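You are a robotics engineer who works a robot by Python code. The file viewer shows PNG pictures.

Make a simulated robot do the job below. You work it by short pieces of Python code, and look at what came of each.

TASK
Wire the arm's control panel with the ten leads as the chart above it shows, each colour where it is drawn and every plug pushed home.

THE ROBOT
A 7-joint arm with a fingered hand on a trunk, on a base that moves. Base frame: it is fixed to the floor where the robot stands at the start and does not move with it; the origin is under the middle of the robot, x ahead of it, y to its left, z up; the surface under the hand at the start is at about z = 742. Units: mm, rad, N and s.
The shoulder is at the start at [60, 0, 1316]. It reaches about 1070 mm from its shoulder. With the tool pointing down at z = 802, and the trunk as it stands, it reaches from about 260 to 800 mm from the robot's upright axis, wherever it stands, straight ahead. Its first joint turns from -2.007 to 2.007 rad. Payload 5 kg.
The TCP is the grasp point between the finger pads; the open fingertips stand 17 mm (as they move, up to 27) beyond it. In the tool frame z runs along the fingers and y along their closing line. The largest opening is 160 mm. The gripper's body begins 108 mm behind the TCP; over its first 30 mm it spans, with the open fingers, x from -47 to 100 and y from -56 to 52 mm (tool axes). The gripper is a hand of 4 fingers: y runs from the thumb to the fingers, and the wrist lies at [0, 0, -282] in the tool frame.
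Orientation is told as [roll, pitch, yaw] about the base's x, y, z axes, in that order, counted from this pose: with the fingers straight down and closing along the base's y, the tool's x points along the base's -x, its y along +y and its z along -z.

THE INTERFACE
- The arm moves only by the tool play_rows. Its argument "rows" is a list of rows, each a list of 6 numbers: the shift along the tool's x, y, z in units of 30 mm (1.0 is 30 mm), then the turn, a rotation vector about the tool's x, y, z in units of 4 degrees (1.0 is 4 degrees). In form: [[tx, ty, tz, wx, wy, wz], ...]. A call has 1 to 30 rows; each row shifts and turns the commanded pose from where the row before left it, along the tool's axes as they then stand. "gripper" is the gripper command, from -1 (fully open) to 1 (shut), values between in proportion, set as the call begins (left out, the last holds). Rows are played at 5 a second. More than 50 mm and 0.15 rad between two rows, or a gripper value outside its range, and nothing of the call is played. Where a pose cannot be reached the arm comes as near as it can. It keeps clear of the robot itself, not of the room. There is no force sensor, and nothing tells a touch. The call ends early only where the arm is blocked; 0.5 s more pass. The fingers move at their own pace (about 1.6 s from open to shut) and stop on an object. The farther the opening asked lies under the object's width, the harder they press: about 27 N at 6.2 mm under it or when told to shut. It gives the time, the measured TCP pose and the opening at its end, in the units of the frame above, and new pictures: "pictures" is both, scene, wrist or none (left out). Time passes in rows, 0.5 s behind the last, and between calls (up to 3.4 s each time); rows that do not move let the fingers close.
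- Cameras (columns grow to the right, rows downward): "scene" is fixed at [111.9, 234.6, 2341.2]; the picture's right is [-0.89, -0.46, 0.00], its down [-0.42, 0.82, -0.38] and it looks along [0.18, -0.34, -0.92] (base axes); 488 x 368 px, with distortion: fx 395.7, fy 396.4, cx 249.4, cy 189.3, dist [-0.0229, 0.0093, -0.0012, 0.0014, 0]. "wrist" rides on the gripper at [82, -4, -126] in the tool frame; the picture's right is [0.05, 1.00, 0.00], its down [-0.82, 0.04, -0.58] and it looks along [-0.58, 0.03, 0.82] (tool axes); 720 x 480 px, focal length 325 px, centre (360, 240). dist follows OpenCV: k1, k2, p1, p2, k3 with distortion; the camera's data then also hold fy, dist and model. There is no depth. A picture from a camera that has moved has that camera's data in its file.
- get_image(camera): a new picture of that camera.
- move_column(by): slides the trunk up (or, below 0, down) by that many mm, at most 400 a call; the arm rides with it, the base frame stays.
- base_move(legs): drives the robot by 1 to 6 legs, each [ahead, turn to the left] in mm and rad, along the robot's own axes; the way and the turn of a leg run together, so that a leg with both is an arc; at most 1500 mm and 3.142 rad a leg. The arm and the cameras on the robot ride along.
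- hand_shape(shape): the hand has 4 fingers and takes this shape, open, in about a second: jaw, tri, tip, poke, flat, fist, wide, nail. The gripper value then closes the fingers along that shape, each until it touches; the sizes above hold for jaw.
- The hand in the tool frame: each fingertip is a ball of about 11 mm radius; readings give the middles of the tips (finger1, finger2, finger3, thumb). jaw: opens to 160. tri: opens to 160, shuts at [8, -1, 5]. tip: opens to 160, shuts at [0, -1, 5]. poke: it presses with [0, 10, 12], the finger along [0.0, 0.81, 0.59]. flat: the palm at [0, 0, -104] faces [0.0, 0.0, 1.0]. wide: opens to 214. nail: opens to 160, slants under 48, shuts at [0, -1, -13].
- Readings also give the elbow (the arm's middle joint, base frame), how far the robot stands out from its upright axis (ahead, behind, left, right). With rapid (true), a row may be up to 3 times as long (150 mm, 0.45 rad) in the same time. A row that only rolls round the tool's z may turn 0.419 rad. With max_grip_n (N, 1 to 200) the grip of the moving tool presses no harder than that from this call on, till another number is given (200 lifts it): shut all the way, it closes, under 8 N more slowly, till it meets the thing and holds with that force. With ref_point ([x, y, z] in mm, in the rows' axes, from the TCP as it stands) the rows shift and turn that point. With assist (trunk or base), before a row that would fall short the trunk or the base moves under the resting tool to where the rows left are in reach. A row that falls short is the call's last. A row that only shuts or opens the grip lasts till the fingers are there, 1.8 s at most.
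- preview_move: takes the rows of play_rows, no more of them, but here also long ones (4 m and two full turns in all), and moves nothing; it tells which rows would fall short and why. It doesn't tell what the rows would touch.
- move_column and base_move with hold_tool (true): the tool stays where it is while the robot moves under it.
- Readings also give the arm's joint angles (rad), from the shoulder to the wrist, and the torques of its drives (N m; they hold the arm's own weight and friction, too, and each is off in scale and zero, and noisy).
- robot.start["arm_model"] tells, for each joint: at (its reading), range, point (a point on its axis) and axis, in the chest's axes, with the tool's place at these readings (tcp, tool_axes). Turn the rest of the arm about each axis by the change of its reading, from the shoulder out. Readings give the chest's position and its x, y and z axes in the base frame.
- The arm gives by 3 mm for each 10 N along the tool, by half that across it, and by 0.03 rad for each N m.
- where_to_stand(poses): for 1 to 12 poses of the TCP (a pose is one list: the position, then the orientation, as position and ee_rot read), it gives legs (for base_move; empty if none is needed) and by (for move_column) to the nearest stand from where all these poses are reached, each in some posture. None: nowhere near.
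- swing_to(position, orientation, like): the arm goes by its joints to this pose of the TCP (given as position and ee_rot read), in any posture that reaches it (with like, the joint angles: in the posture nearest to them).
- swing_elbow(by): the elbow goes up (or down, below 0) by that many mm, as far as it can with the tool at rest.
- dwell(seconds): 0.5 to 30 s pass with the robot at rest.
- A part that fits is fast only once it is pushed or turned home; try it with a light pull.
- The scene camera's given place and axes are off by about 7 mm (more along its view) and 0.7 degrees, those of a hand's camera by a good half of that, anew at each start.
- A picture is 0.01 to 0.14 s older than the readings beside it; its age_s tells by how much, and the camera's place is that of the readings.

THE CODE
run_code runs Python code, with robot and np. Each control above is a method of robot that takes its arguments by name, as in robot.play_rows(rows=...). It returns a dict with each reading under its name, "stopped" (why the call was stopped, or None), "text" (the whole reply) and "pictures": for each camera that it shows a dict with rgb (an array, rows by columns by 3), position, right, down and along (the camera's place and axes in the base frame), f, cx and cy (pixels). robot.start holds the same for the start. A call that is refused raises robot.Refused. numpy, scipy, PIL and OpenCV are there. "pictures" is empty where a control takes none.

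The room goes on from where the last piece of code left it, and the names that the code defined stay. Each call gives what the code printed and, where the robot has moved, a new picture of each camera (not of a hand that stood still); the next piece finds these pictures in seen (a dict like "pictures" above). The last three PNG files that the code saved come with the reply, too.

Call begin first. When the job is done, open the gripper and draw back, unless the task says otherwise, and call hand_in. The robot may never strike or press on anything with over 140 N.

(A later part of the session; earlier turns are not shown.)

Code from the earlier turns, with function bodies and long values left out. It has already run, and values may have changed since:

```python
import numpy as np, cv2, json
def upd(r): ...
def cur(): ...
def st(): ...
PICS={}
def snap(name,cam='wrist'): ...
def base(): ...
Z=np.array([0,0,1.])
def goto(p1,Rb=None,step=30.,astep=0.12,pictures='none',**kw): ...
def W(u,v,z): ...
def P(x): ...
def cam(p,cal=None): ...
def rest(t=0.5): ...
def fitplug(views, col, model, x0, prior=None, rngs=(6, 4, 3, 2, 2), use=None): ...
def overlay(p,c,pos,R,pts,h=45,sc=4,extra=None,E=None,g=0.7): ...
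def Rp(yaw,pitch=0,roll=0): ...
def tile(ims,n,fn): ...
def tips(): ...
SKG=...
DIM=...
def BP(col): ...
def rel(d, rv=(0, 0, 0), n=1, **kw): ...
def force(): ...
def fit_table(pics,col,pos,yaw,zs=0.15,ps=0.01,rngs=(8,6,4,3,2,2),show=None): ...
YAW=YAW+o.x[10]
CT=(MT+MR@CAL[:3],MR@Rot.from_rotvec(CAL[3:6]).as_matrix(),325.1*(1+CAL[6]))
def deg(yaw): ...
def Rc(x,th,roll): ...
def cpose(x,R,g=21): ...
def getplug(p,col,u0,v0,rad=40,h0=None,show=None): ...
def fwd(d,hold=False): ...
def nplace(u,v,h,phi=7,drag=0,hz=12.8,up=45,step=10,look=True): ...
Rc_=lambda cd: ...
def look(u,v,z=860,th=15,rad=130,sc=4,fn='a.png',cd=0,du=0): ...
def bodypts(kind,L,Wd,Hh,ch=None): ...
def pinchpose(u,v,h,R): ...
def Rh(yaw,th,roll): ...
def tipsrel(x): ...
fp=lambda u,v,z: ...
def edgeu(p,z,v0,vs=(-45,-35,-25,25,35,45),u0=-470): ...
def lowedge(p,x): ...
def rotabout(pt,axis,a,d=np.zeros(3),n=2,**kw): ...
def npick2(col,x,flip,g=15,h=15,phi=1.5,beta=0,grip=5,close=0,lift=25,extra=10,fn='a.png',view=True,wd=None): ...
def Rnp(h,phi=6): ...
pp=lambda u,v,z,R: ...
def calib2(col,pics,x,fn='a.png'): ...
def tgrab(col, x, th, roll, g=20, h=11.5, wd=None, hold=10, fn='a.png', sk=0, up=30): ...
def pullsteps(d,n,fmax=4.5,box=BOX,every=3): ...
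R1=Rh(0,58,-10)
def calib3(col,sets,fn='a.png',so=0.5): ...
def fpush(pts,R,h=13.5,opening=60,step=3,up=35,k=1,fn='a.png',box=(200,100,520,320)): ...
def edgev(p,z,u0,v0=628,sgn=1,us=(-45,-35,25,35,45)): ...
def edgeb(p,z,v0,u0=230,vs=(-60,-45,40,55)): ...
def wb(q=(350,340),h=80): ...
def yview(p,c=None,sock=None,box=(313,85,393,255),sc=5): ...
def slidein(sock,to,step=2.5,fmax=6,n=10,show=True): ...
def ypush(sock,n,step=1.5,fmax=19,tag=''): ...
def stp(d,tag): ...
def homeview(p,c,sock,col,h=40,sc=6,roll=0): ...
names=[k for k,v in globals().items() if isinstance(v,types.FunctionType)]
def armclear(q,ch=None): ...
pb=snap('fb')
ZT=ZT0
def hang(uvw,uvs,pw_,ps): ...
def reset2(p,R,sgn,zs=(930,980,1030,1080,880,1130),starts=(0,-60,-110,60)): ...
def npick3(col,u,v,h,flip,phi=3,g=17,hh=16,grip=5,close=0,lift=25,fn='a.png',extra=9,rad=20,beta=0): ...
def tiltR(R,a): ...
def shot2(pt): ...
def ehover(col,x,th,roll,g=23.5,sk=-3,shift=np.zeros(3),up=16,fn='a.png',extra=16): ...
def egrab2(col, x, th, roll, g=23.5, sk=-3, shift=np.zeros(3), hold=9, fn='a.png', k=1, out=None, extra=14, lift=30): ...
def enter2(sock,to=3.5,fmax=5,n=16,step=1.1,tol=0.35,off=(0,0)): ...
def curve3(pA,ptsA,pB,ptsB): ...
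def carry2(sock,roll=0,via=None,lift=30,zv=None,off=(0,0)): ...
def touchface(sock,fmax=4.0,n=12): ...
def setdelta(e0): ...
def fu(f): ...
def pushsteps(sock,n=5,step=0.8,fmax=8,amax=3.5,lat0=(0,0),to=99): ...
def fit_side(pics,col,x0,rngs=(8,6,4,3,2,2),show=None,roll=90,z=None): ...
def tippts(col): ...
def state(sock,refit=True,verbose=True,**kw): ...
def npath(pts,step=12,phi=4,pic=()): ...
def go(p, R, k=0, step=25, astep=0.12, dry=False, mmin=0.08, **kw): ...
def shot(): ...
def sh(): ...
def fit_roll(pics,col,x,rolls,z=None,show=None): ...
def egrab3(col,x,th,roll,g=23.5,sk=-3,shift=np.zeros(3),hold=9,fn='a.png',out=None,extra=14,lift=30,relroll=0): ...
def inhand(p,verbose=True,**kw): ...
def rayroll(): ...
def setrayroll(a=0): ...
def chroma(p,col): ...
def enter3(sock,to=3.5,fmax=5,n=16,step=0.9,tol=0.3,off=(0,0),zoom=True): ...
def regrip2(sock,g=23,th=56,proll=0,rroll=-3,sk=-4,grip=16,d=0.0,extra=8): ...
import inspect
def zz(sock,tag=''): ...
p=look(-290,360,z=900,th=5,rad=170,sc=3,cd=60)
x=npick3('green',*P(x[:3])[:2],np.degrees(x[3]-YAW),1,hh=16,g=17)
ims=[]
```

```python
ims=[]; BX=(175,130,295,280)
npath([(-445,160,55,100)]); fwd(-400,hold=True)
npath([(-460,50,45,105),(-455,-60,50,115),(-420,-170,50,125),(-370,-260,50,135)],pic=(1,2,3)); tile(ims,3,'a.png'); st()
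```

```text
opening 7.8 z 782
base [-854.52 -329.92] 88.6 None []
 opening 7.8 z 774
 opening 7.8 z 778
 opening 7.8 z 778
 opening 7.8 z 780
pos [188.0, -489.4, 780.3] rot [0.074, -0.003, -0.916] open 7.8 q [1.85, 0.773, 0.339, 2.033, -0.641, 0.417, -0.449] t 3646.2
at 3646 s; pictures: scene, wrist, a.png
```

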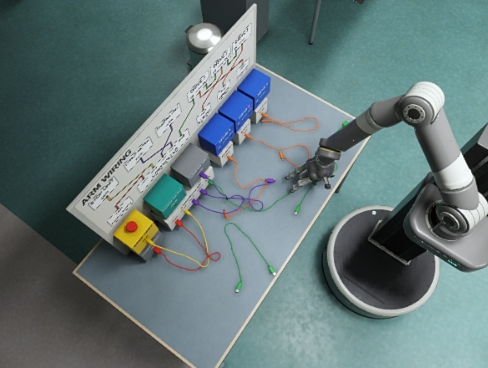

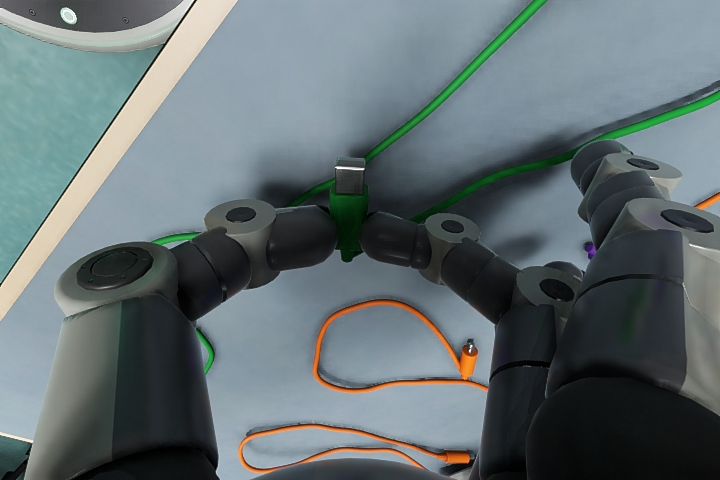

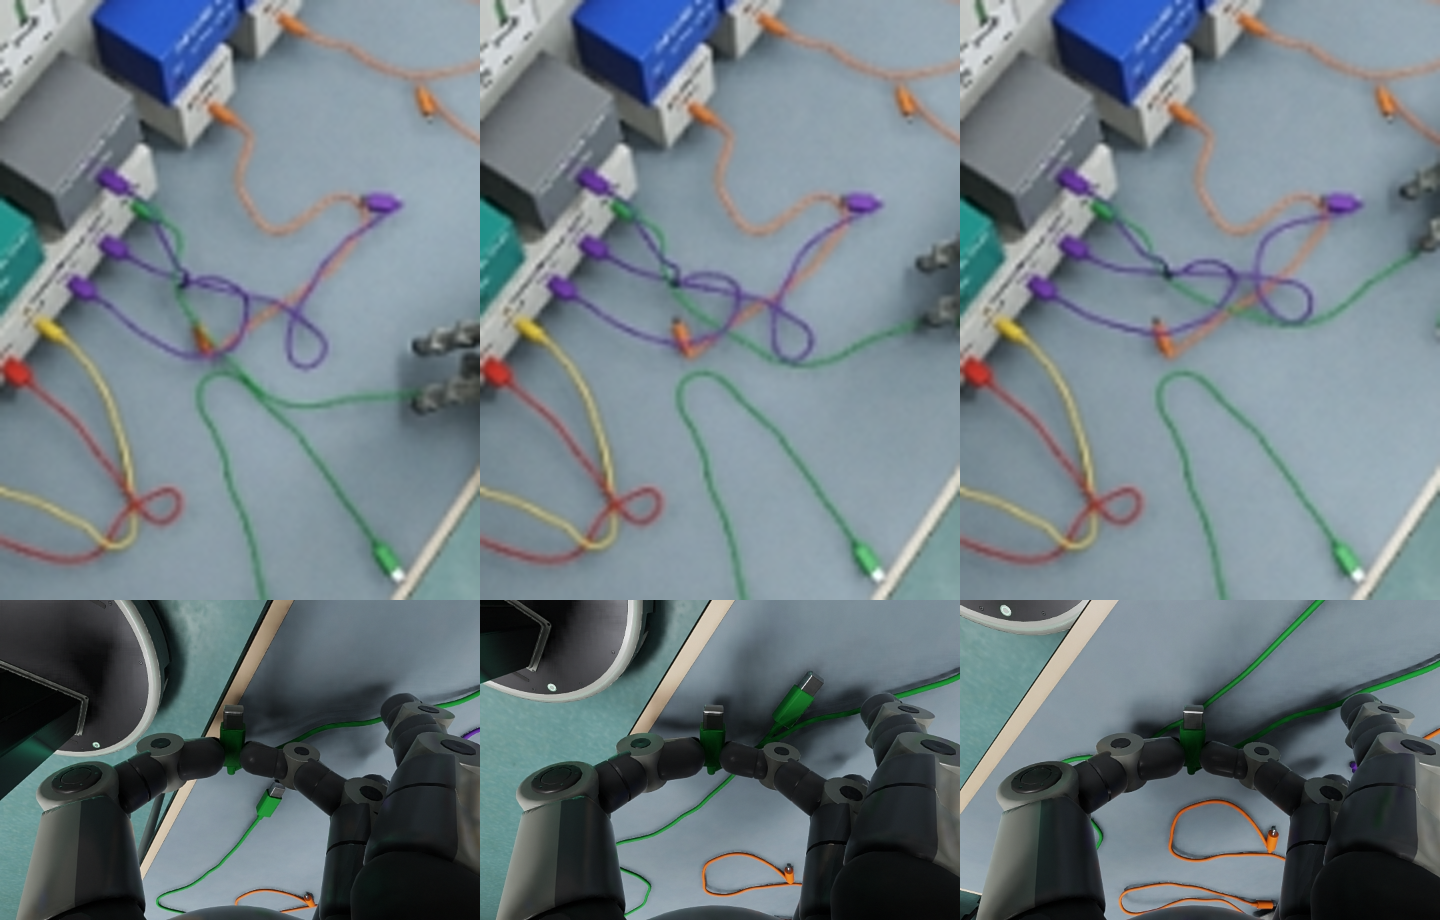

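```python
ims=[]; BX=(185,125,305,275)
fwd(-150,hold=True)
npath([(-385,-270,110,140),(-335,-345,130,150),(-260,-400,130,165)],pic=(0,1,2)); tile(ims,3,'a.png'); st()
```

```text
base [-856.86 -482.54] 88.4 None []
 opening 7.8 z 840
 opening 7.8 z 857
 opening 7.8 z 858
pos [277.9, -644.3, 858.1] rot [0.062, 0.001, -0.395] open 7.8 q [1.737, 0.787, 0.264, 1.63, -0.412, 0.857, -1.393] t 3655.4
at 3655 s; pictures: scene, wrist, a.png
```

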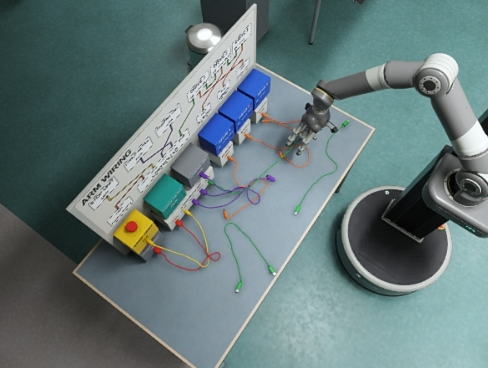

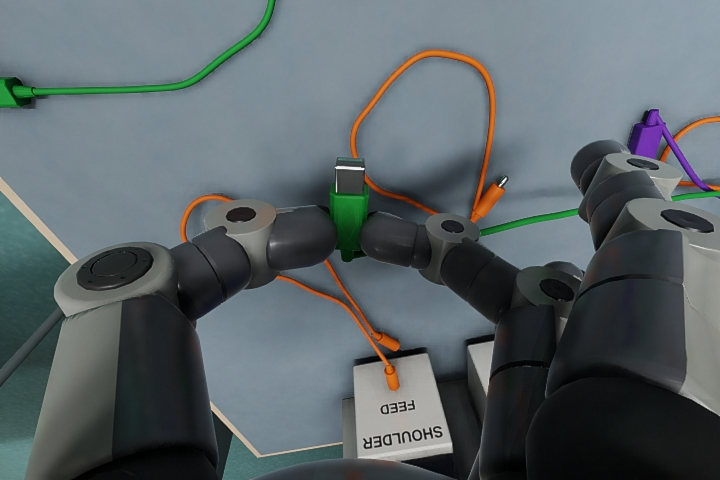

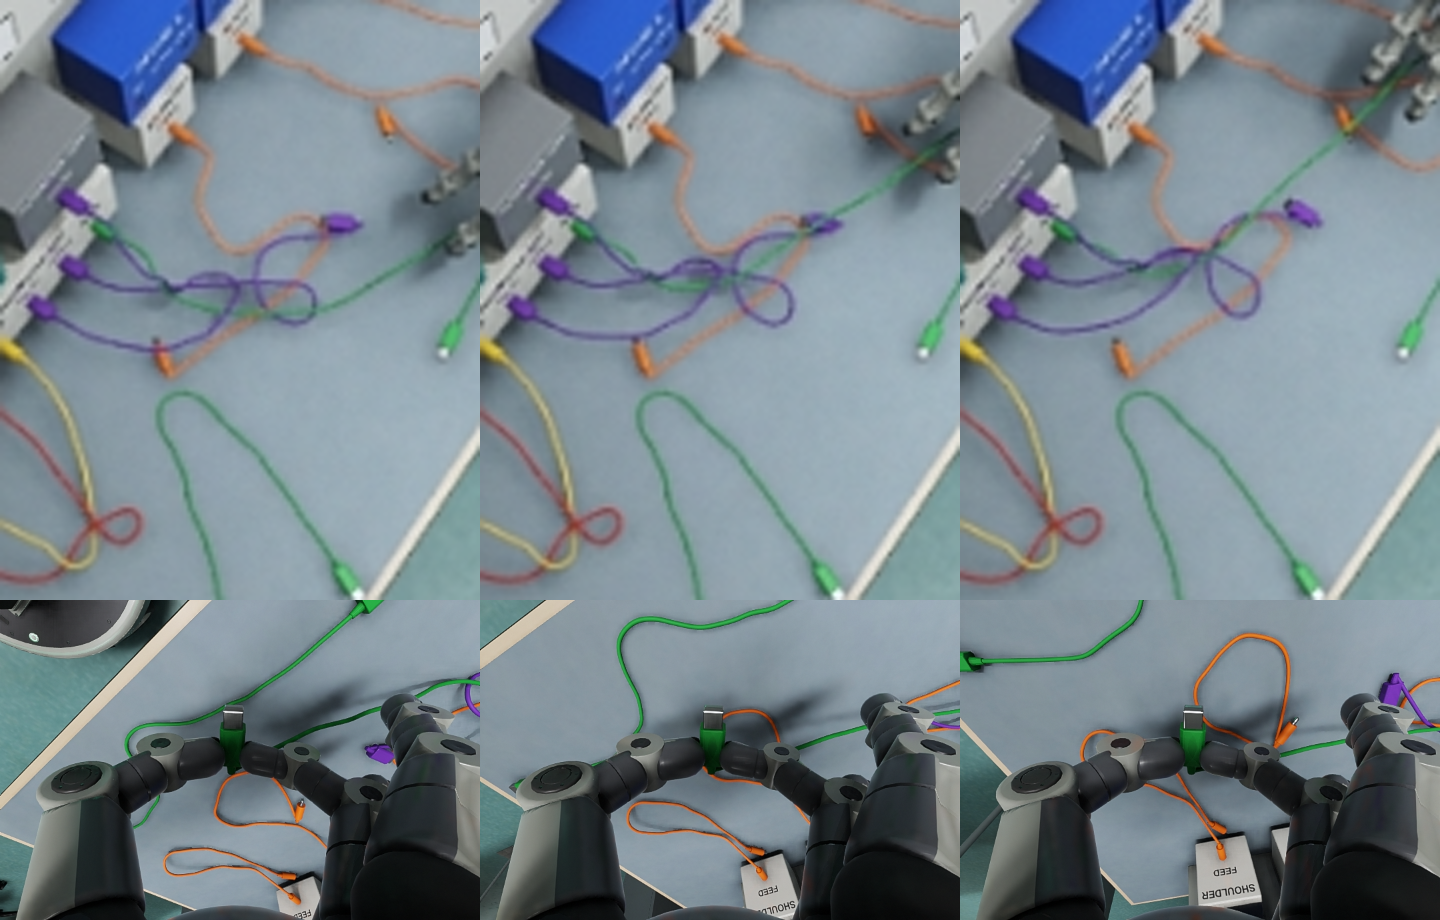

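```python
ims=[]; BX=(185,125,305,275)
npath([(-335,-345,110,150),(-395,-260,70,135),(-440,-160,45,120),(-465,-50,40,105),(-460,50,40,90)],pic=(1,3,4)); tile(ims,3,'a.png'); st()
```

```text
opening 7.8 z 839
 opening 8.1 z 799
 opening 8.1 z 776
 opening 8.1 z 768
 opening 8.1 z 769
pos [138.5, -170.5, 769.4] rot [0.073, 0.0, -1.703] open 8.1 q [0.445, 0.979, -0.29, 1.56, 0.141, 0.7, 0.499] t 3667.1
at 3667 s; pictures: scene, wrist, a.png
```

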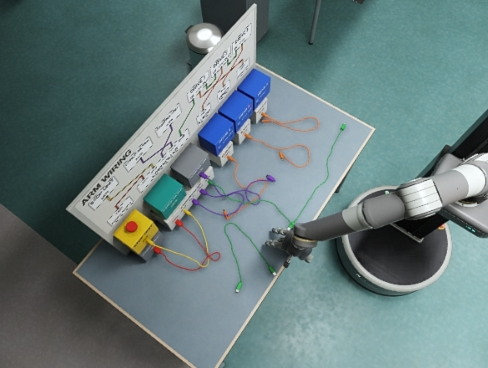

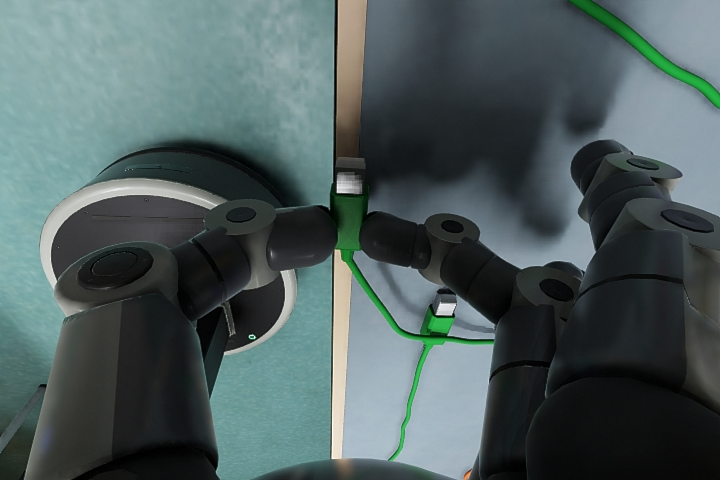

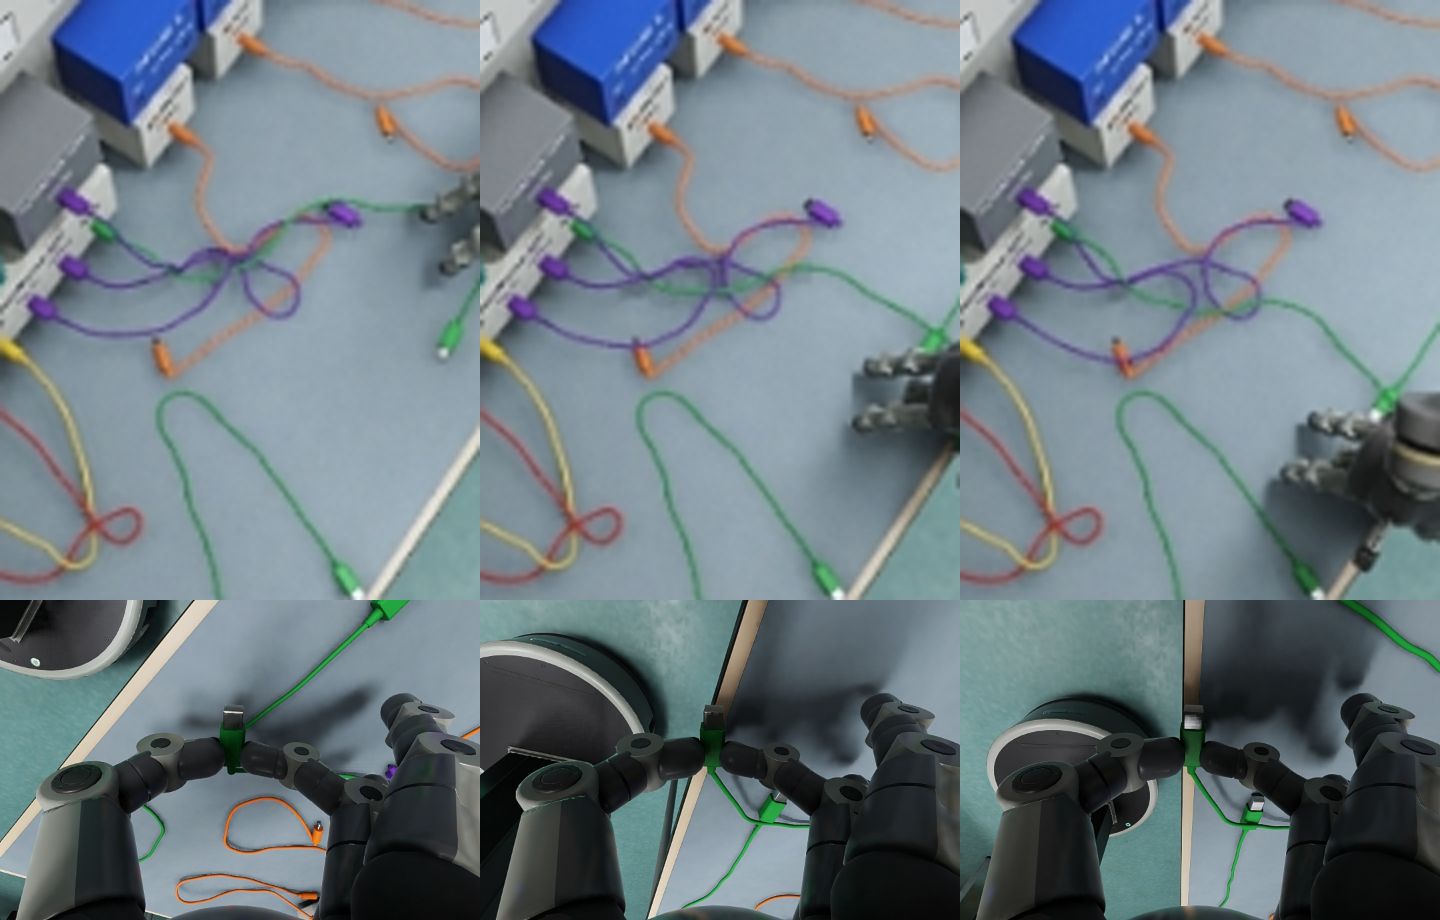

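```python
ims=[]; BX=(205,150,325,300)
npath([(-450,20,110,92),(-450,70,120,85),(-460,110,100,75)],pic=(0,1,2)); tile(ims,3,'a.png'); st()
```

```text
opening 8.1 z 839
 opening 8.1 z 848
 opening 8.1 z 829
pos [145.2, -110.1, 829.3] rot [0.07, -0.001, -1.961] open 8.1 q [0.34, 0.995, -0.401, 1.356, 0.101, 0.983, 0.737] t 3671.8
at 3672 s; pictures: scene, wrist, a.png
```

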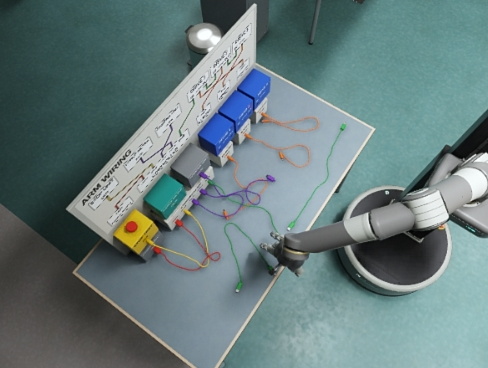

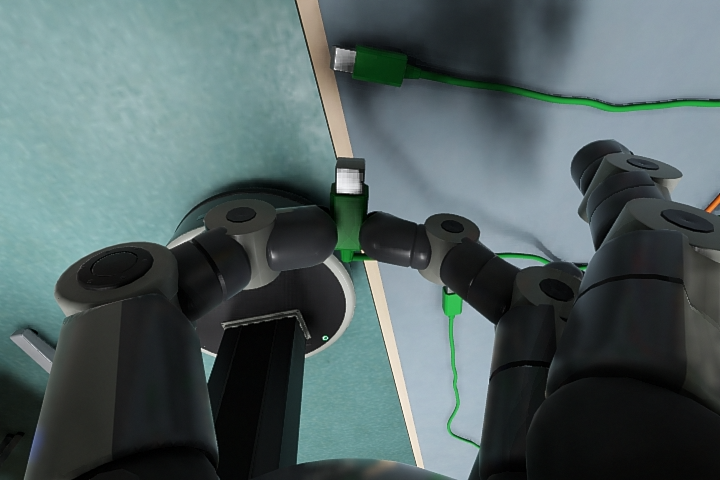

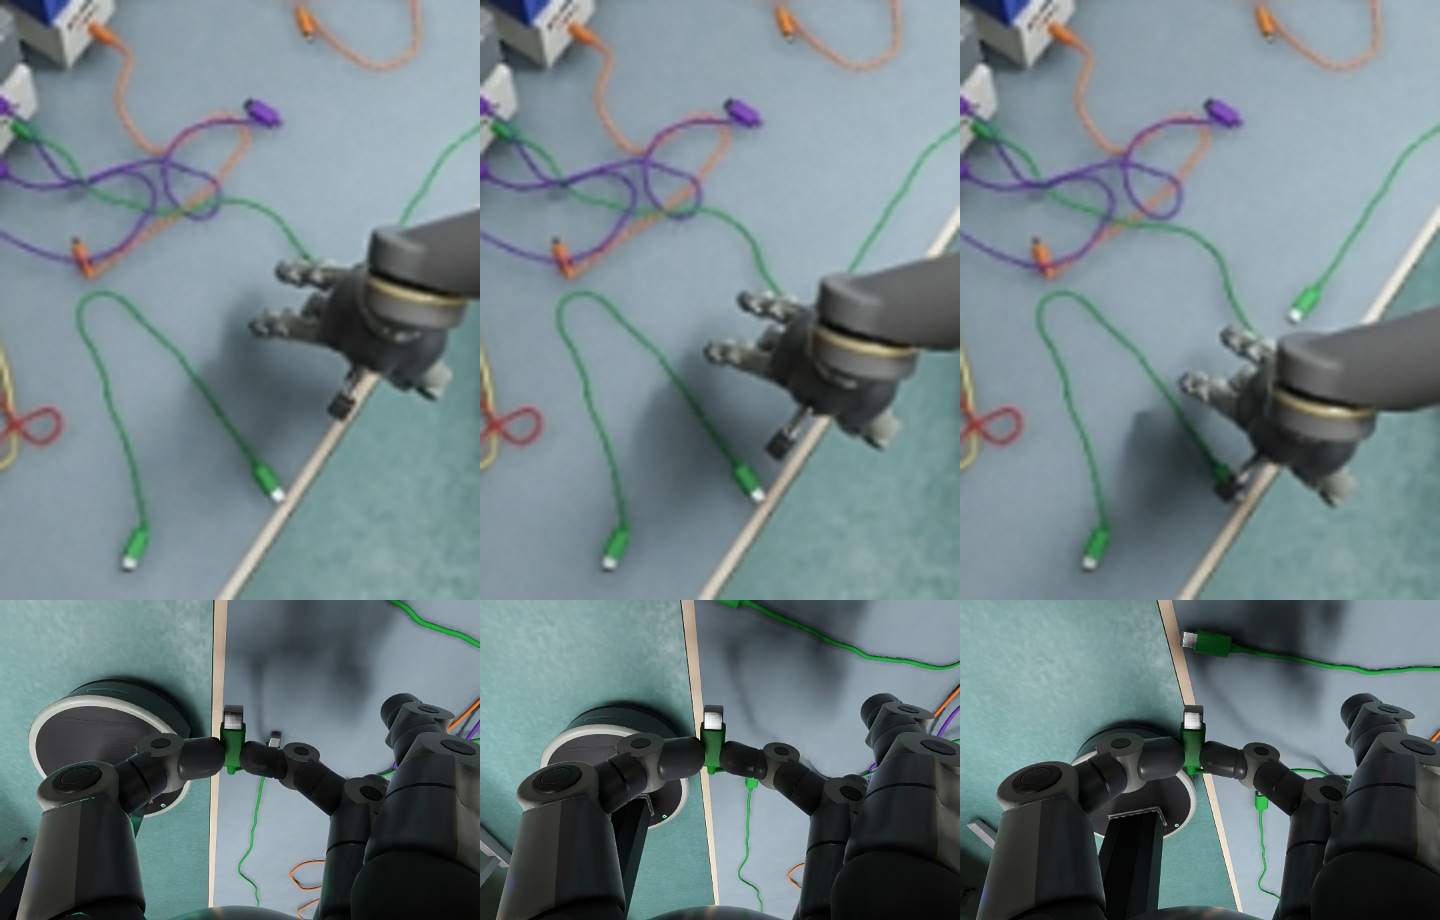

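```python
ims=[]
npath([(-458,92,40,75)],pic=(0,))
x=nplace(-459,92,82,phi=7,hz=15.5); print(P(x[:3]),np.degrees(x[3]-YAW))
```

```text
opening 8.1 z 770
tips [15.1 18.  19.1 16.2] [-0.5  0.9  5.8]
plug green P [-459.72  107.1   748.2 ] yaw 81.0 pitch,roll [-0.01 -0.02] bias -0.76 n 72 med 0.1
[-459.72  107.1   748.2 ] 81.00008007593019
at 3680 s; pictures: scene, wrist, b.png
```

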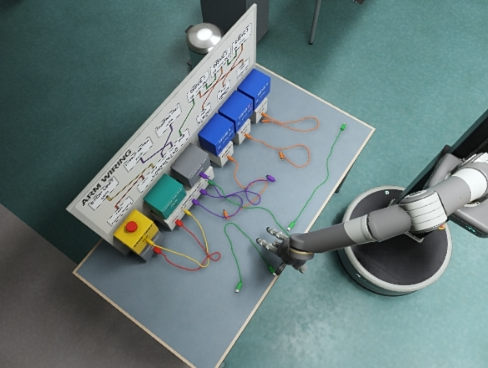

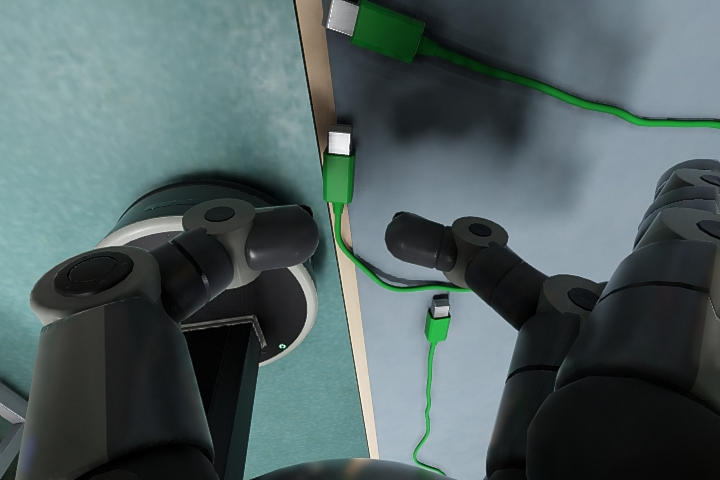

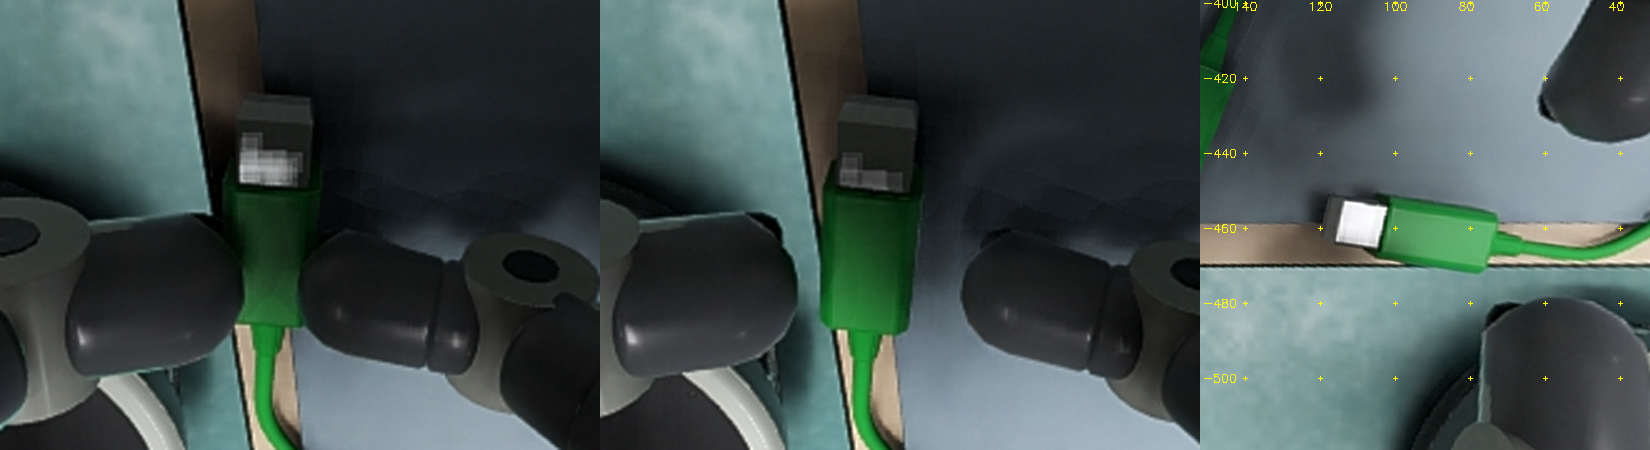

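```python
def toflat(col,x0,bv=450):
    goto(cur()[0]+Z*130,cur()[1]); upd(robot.hand_shape(shape='tip'))
    b=base(); d=P(x0[:3])[1]-bv-P([b[0],b[1],0])[1]
    if abs(d)>25: fwd(d)
    R=Rc(x0,58,-12); reset2(cpose(x0,R,23),R,-1)
    return ehover(col,x0,58,-12,sk=-3)
x,de=toflat('green',x.copy())
```

```text
base [-852.16 -337.88] 88.9 None []
swung 980 (np.float64(145.0), array([-466.,   75.,  904.]), array([-316.,  229.,  980.]))
pos [137.9, -138.8, 980.4] rot [0.447, 0.977, -1.53] open 159.9 q [1.162, 0.414, 0.028, 2.468, -0.67, -1.011, 1.791] t 3687.6
plug green P [-458.44  106.62  748.2 ] yaw 81.0 pitch,roll [ 0.   -0.01] bias -1.52 n 60 med 0.06
plug green P [-458.72  106.01  748.2 ] yaw 80.9 pitch,roll [ 0.02 -0.02] bias -1.57 n 75 med 0.06
edge [-469.8 -469.8 -469.8 -469.5 -469.5] axis at pinch [-462.4   82.8  748.2] from edge 7.4
at 3695 s; pictures: scene, wrist, a.png
```

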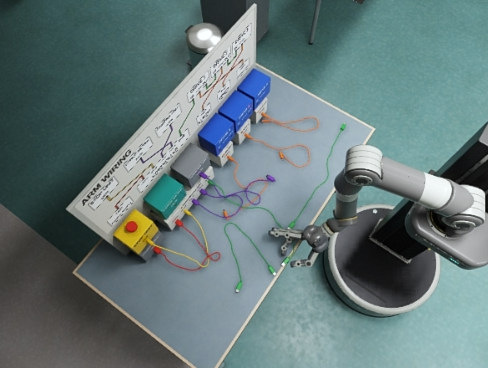

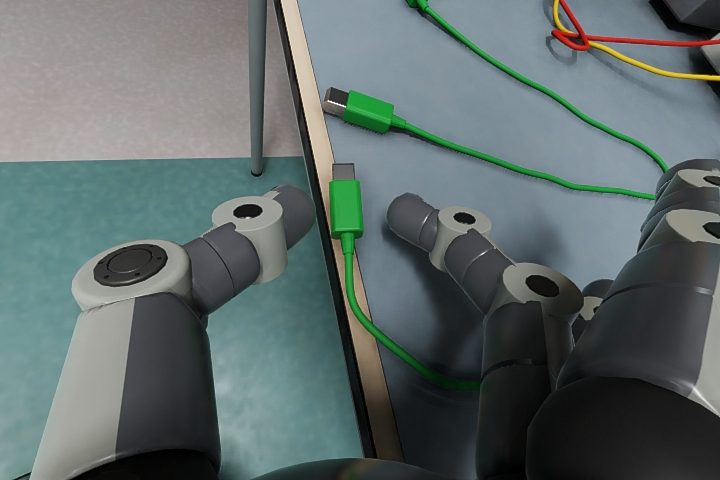

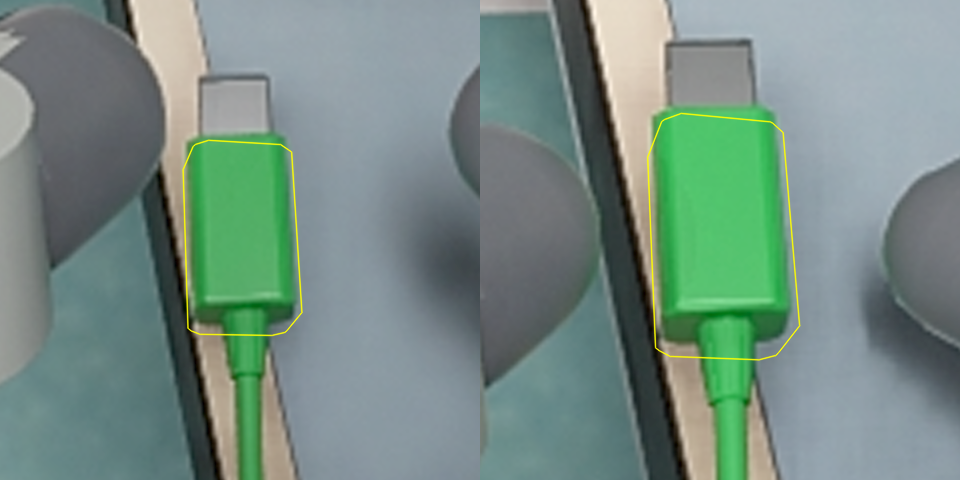

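```python
p=PICS['eh']; ims=[]
for col in ('green','greenS'):
    y=x.copy(); y[2]=ZT+DIM[col][3]/2
    y=fit_table([p],col,y[:3],y[3],rngs=(8,6,4,3,2,2)); ims.append(overlay(p,cam(p),y[:3],Rp(*y[3:6]),BP(col),h=60,sc=6))
tile(ims,2,'a.png'); print(DIM); 
```

```text
plug green P [-458.72  106.01  748.2 ] yaw 80.9 pitch,roll [ 0.02 -0.02] bias -1.57 n 75 med 0.06
plug greenS P [-459.3   105.81  749.7 ] yaw 80.9 pitch,roll [ 0.02 -0.02] bias -0.05 n 86 med 0.09
{'orange': ('cyl', 28, 12, 12, 9.5), 'yellow': ('cyl', 28, 13, 13, 30.4), 'red': ('box', 28, 20, 12, 9), 'purple': ('box', 28, 16, 12, 9), 'green': ('box', 28, 16, 13, 12), 'purpleS': ('box', 28, 12, 16, 9), 'greenS': ('box', 28, 13, 16, 12)}
at 3695 s; pictures: a.png
```

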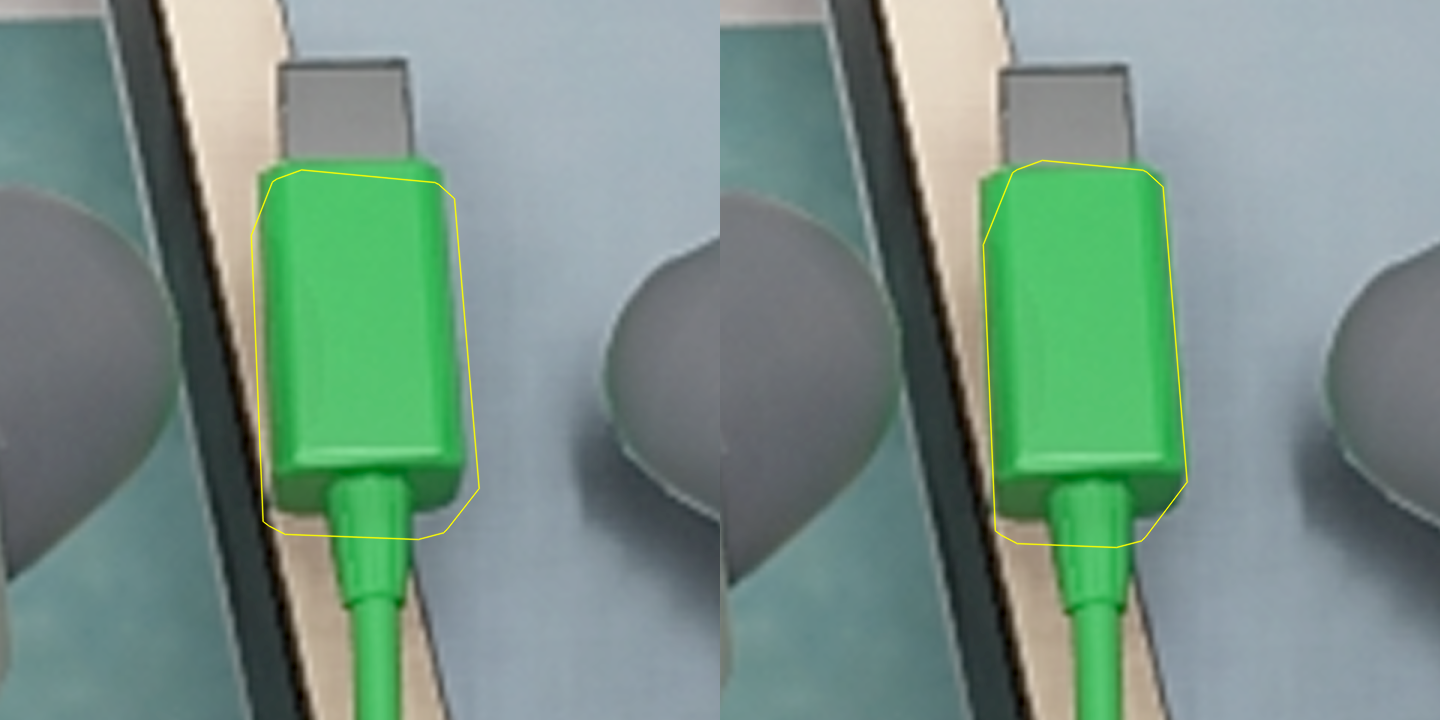

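```python
pics=[PICS['pl'],PICS['eh']]
y=fit_roll(pics,'green',x,(0,-15,-30,15,90,75),show='a.png')
```

```text
0 [-459.   105.1  749.4] 76.9 [-17. -13.] 150 0.29
-15 [-460.7  104.3  759.4] 84.4 [34. -6.] 137 0.42
-30 [-460.8  104.3  759.4] 84.4 [34. -6.] 137 0.41
15 [-461.6  104.7  759.1] 88.6 [ 31. -19.] 166 0.44
90 [-460.1  105.2  749. ] 79.5 [-18.  98.] 139 0.3
75 [-459.7  104.8  747.7] 78.8 [-23.  71.] 134 0.29
at 3695 s; pictures: a.png
```

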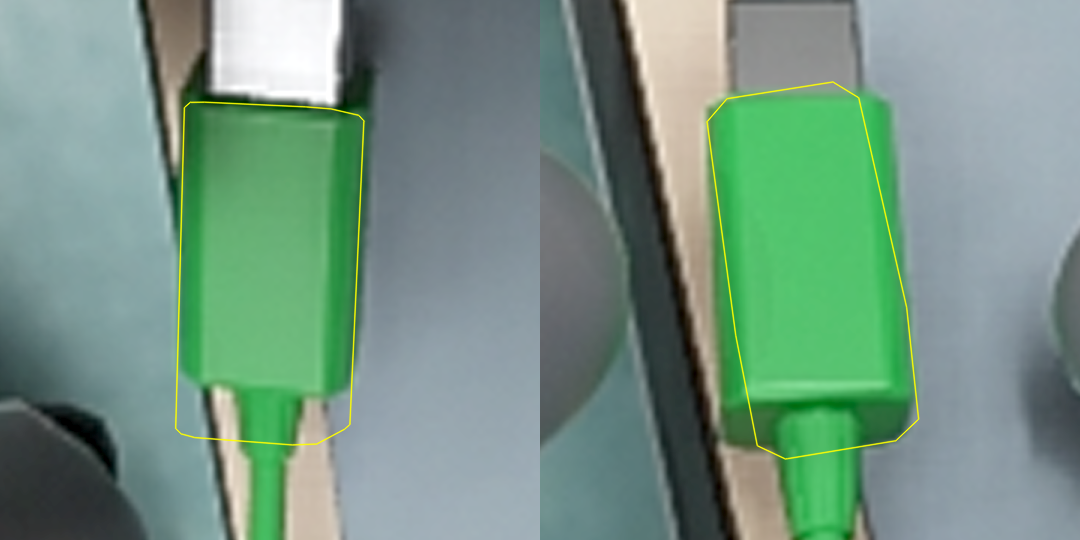

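```python
R0=cur()[1]; p0=cur()[0]; pa=snap('ea')
R1=Rc(np.r_[x[:4],0,0],40,15); goto(cpose(x,R1,23)+Z*55,R1,15); rest(); pb=snap('eb')
def fit_dims(pics,col,x,roll=0):
    d=DIM[col]; y0=np.r_[x[:4],0,np.radians(roll),d[2],d[3],d[1]]
    model=lambda y:(y[:3],Rp(*y[3:6]),bodypts('box',y[8],y[6],y[7])); views=[(p,cam(p)) for p in pics]
    use=lambda X,xy:~((X[:,0]<-26)&(np.abs(X[:,1])<4))
    y,inf=fitplug(views,col,model,y0,lambda y:np.r_[(y[:3]-y0[:3])/4,y[4]/0.1,(y[5]-y0[5])/0.3,(y[6:]-y0[6:])/1.5],(8,6,4,3,2,2),use)
    print(P(y[:3]).round(1),round(deg(y[3]),1),np.degrees(y[4:6]).round(),y[6:].round(1),inf['n'],round(inf['med'],2))
    tile([overlay(p,c,*model(y),h=55,sc=6,E=dd[5]) for (p,c),dd in zip(views,inf['D'])],len(views),'a.png'); return y
y=fit_dims([pa,pb],'green',x,-8)
```

```text
!! short 48.0 1.101 None []
pos [99.2, -132.0, 782.0] rot [0.956, 0.569, -1.584] open 33.5 q [0.801, 1.105, 0.281, 2.368, 1.005, -1.747, 1.105] t 3696.7
Traceback (most recent call last):
  File "code431", line 2, in <module>
    R1=Rc(np.r_[x[:4],0,0],40,15); goto(cpose(x,R1,23)+Z*55,R1,15); rest(); pb=snap('eb')
                                   ~~~~^^^^^^^^^^^^^^^^^^^^^^^^^^^
  File "code15", line 8, in goto
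    print('!! short',round(e,1),round(a,3),r['stopped'], [l for l in r['text'].split('\n') if 'short' in l or 'block' in l]); st(); raise RuntimeError('short')
                                                                                                                                    ^^^^^^^^^^^^^^^^^^^^^^^^^^^
RuntimeError: short
at 3697 s; pictures: scene, wrist
```

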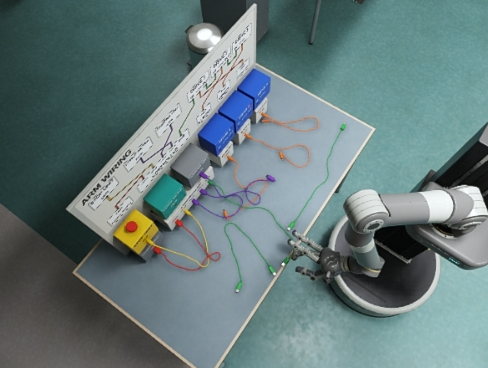

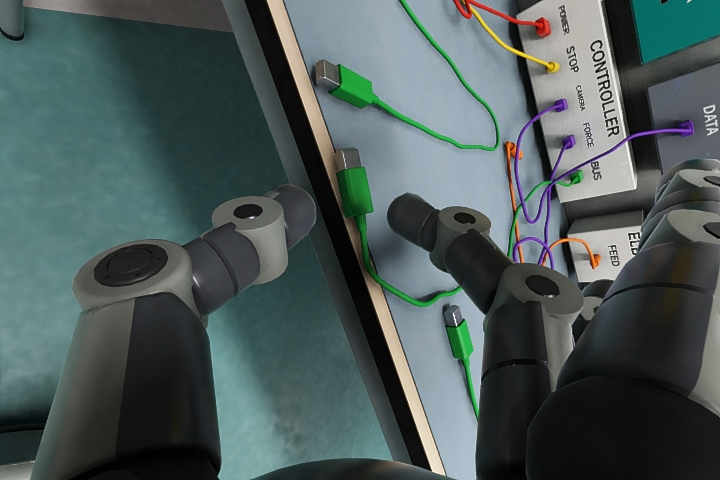

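```python
rest(); pb=snap('eb'); print((tips()[:,2]-ZT).round(1),[P(t).round() for t in tips()], force()[0] if 0 else '')
def fit_dims(pics,col,x,roll=0):
    d=DIM[col]; y0=np.r_[x[:4],0,np.radians(roll),d[2],d[3],d[1]]
    model=lambda y:(y[:3],Rp(*y[3:6]),bodypts('box',y[8],y[6],y[7])); views=[(p,cam(p)) for p in pics]
    use=lambda X,xy:~((X[:,0]<-26)&(np.abs(X[:,1])<4))
    y,inf=fitplug(views,col,model,y0,lambda y:np.r_[(y[:3]-y0[:3])/4,y[4]/0.1,(y[5]-y0[5])/0.3,(y[6:]-y0[6:])/1.5],(8,6,4,3,2,2),use)
    print(P(y[:3]).round(1),round(deg(y[3]),1),np.degrees(y[4:6]).round(),y[6:].round(1),inf['n'],round(inf['med'],2))
    tile([overlay(p,c,*model(y),h=55,sc=6,E=dd[5]) for (p,c),dd in zip(views,inf['D'])],len(views),'a.png'); return y
y=fit_dims([pa,pb],'green',x,-8)
print(robot.start['arm_model']['joints'] if 'joints' in robot.start['arm_model'] else robot.start['arm_model'])
```

```text
[-15.   24.5 -60.9  58.9] [array([-568.,  -15.,  727.]), array([-507.,   62.,  766.]), array([-550.,   19.,  681.]), array([-491.,  102.,  801.])] 
[-458.7  107.7  748.3] 82.8 [  5. -10.] [15.  13.8 27.2] 187 0.2
{'at': [0.25604, 0.4372, -1.09834, 1.68756, -0.03316, 1.50814, 2.83302], 'range': [[-1.95477, 1.95477], [-0.31416, 2.70526], [-2.56563, 2.56563], [0.03491, 2.56563], [-2.86234, 2.86234], [-2.86234, 2.86234], [-3.00197, 3.00197]], 'point': [[60.0, 0.1, -99.9], [60.0, 0.1, 0.1], [107.5, -12.4, 105.2], [225.3, -79.6, 342.9], [257.8, -207.3, 340.3], [291.1, -460.4, 260.9], [291.1, -460.5, 190.9]], 'axis': [[0.0, -0.0001, -1.0], [0.2533, 0.9674, 0.0], [0.4096, -0.1072, 0.9059], [0.8956, 0.2359, -0.377], [0.1244, -0.9468, -0.2969], [0.8251, -0.2631, -0.5], [0.0001, -0.0003, -1.0]], 'slides': [False, False, False, False, False, False, False], 'tcp': [291.1, -460.5, -20.8], 'tool_axes':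 [[-1.0, -0.0001, -0.0001], [-0.0001, 1.0, -0.0003], [0.0001, -0.0003, -1.0]]}
at 3697 s; pictures: scene, wrist, a.png
```

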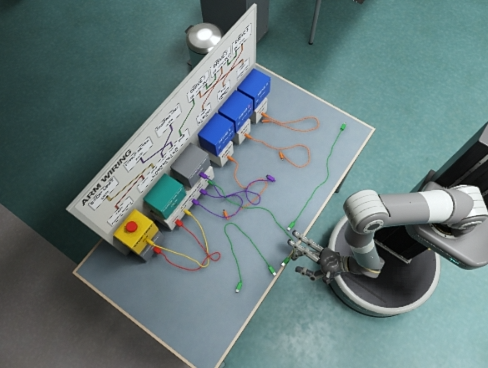

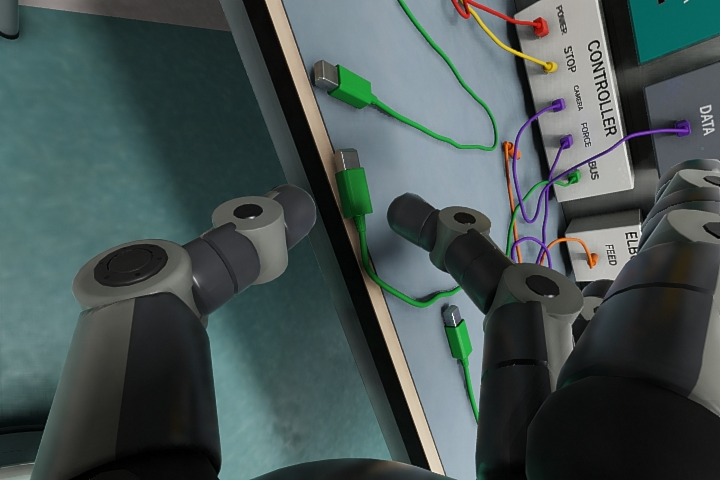

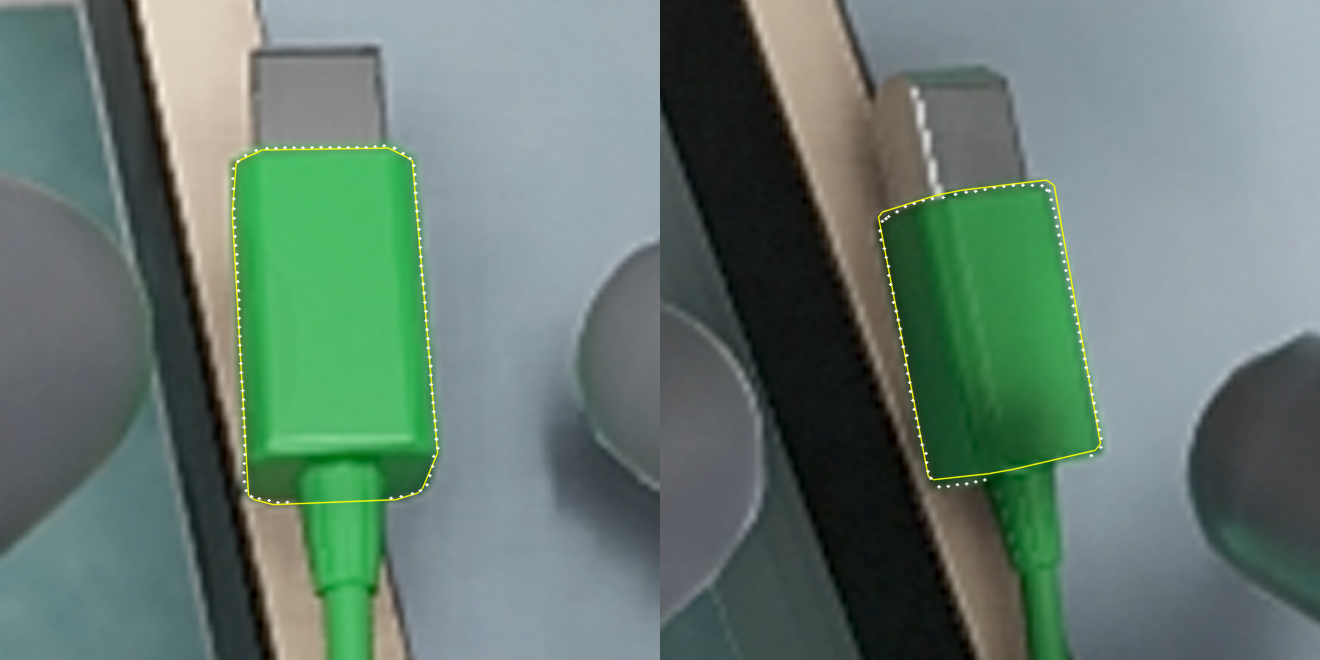

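```python
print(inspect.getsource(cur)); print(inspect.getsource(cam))
R0=np.diag([-1.,1.,-1.])
import re
users=[k for k,v in list(globals().items()) if callable(v) and hasattr(v,'__code__') and any(n in v.__code__.co_names for n in ('R0','R1','p0','pa','pb'))]
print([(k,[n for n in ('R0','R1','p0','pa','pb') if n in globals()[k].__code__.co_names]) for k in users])
p=snap('chk'); print((tips()[:,2]-ZT).round(1),[P(t).round() for t in tips()]); print(cur()[1]@CT[1][:,2],p['along'])
GL=set()
for k,v in list(globals().items()):
    if callable(v) and hasattr(v,'__code__'):
        def names(c):
            s=set(c.co_names)
            for z in c.co_consts:
                if hasattr(z,'co_names'): s|=names(z)
            return s
        GL|={n for n in names(v.__code__) if n in globals() and not callable(globals()[n])}
print(sorted(GL))
```

```text
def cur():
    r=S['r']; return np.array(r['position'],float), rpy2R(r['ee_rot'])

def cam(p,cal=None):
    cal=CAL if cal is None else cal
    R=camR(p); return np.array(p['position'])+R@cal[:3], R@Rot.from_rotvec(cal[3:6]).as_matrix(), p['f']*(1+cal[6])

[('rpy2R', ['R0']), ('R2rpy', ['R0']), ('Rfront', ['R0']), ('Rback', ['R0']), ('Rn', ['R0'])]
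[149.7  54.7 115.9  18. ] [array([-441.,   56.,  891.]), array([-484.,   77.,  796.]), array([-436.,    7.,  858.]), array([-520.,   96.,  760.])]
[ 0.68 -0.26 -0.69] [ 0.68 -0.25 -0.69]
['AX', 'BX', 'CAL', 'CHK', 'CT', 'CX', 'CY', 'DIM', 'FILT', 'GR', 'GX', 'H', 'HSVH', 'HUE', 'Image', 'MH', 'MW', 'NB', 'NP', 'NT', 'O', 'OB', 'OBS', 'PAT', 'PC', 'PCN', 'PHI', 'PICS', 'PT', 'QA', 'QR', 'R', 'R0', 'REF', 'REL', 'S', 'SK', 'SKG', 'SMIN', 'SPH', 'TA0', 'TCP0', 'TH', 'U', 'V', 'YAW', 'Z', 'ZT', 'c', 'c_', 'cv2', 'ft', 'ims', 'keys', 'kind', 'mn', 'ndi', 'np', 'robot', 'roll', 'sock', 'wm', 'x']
at 3697 s; pictures: none, as the robot has not moved
```

```python
yA=y.copy(); ea,eb=PICS['ea'],PICS['eb']
xb=getplug(ea,'green',-448,152,25,195)
yB=fit_dims([ea,eb,PICS['pl']],'green',xb,0)
print(SKG if not isinstance(SKG,np.ndarray) else SKG.shape)
```

```text
plug green P [-445.6   161.98  748.2 ] yaw 158.0 pitch,roll [-0.04 -0.01] bias -0.41 n 74 med 0.06
[-445.1  161.4  748.2] 158.4 [-0. -1.] [15.8 12.3 26.3] 233 0.24
{'stop': (360, 911), 'force': (190, 911), 'camd': (30, 911), 'psu': (360, 788), 'pw': (220, 788), 'cs': (165, 788), 'cc': (110, 788), 'cf': (55, 788), 'bus': (0, 788), 'd1i': (-100, 911), 'd1m': (-140, 911), 'd1o': (-180, 911), 'd2i': (-235, 911), 'd2m': (-275, 911), 'd2o': (-315, 911), 'd3i': (-370, 911), 'd3m': (-410, 911), 'elb': (-140, 788), 'wr': (-275, 788), 'sh': (-410, 788)}
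at 3697 s; pictures: a.png
```

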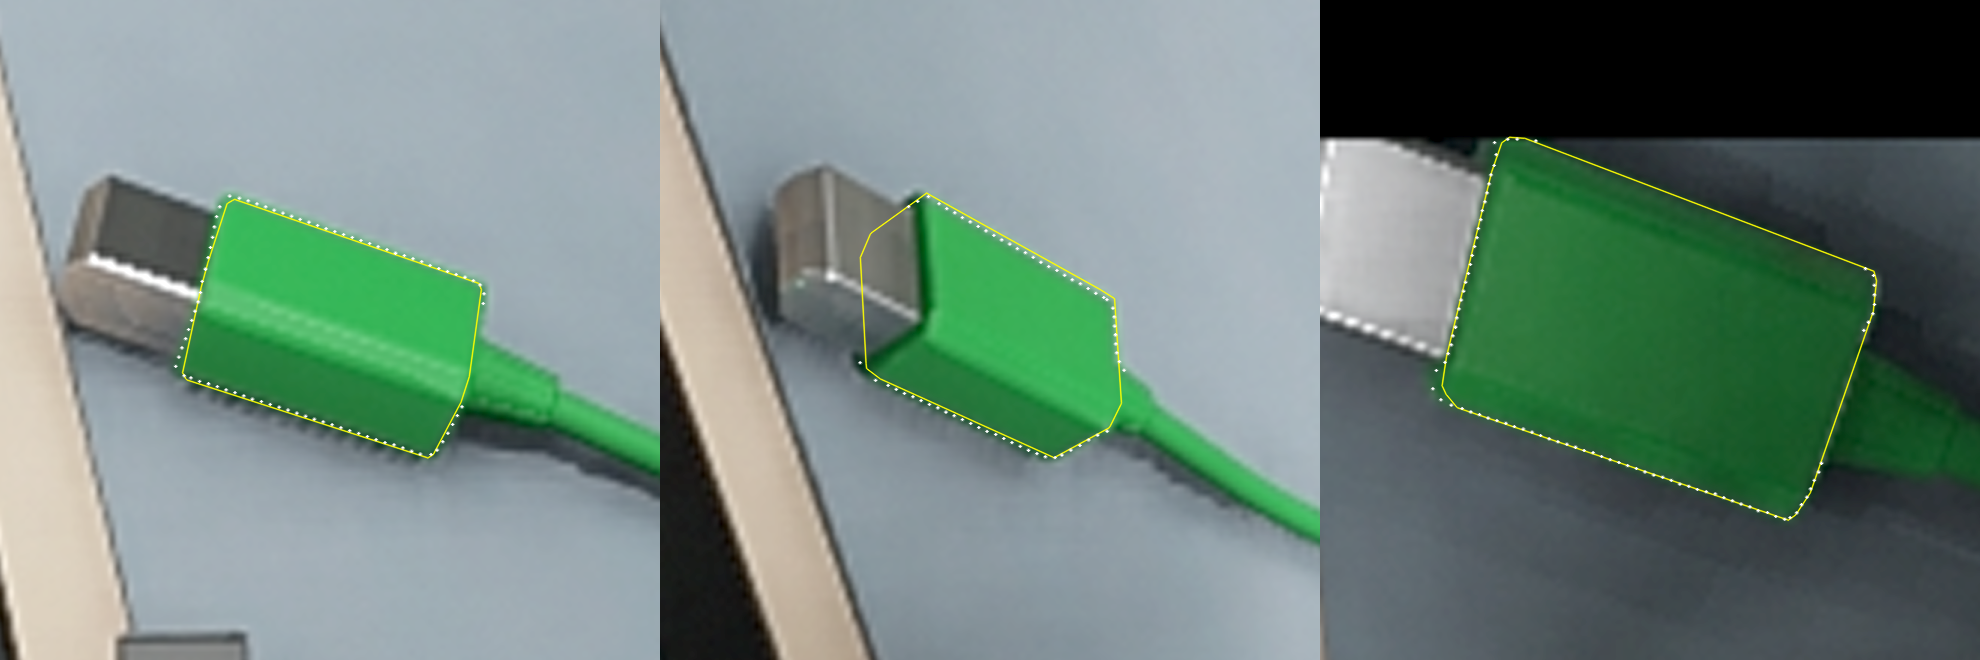

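```python
rel(Z*40,n=4); xA=yA[:6].copy(); Rq=Rc(np.r_[xA[:4],0,0],58,-12)
go(cpose(xA,Rq,23.5)+Z*60,Rq,step=15,astep=0.08); goto(cpose(xA,Rq,23.5)+Z*18,Rq,12); rest(); p=snap('eh'); st()
x=fit_roll([p,eb],'green',xA,(-10,),show='a.png'); print(tippts('green').max(0))
```

```text
pos [140.0, -139.1, 766.3] rot [0.436, 0.977, -1.512] open 33.5 q [1.278, 1.079, 0.115, 2.218, -0.461, -1.25, 1.429] t 3702.4
-10 [-459.3  107.6  748.5] 82.0 [ 3. -1.] 191 0.24
[12.   6.   4.1]
at 3702 s; pictures: scene, wrist, a.png
```

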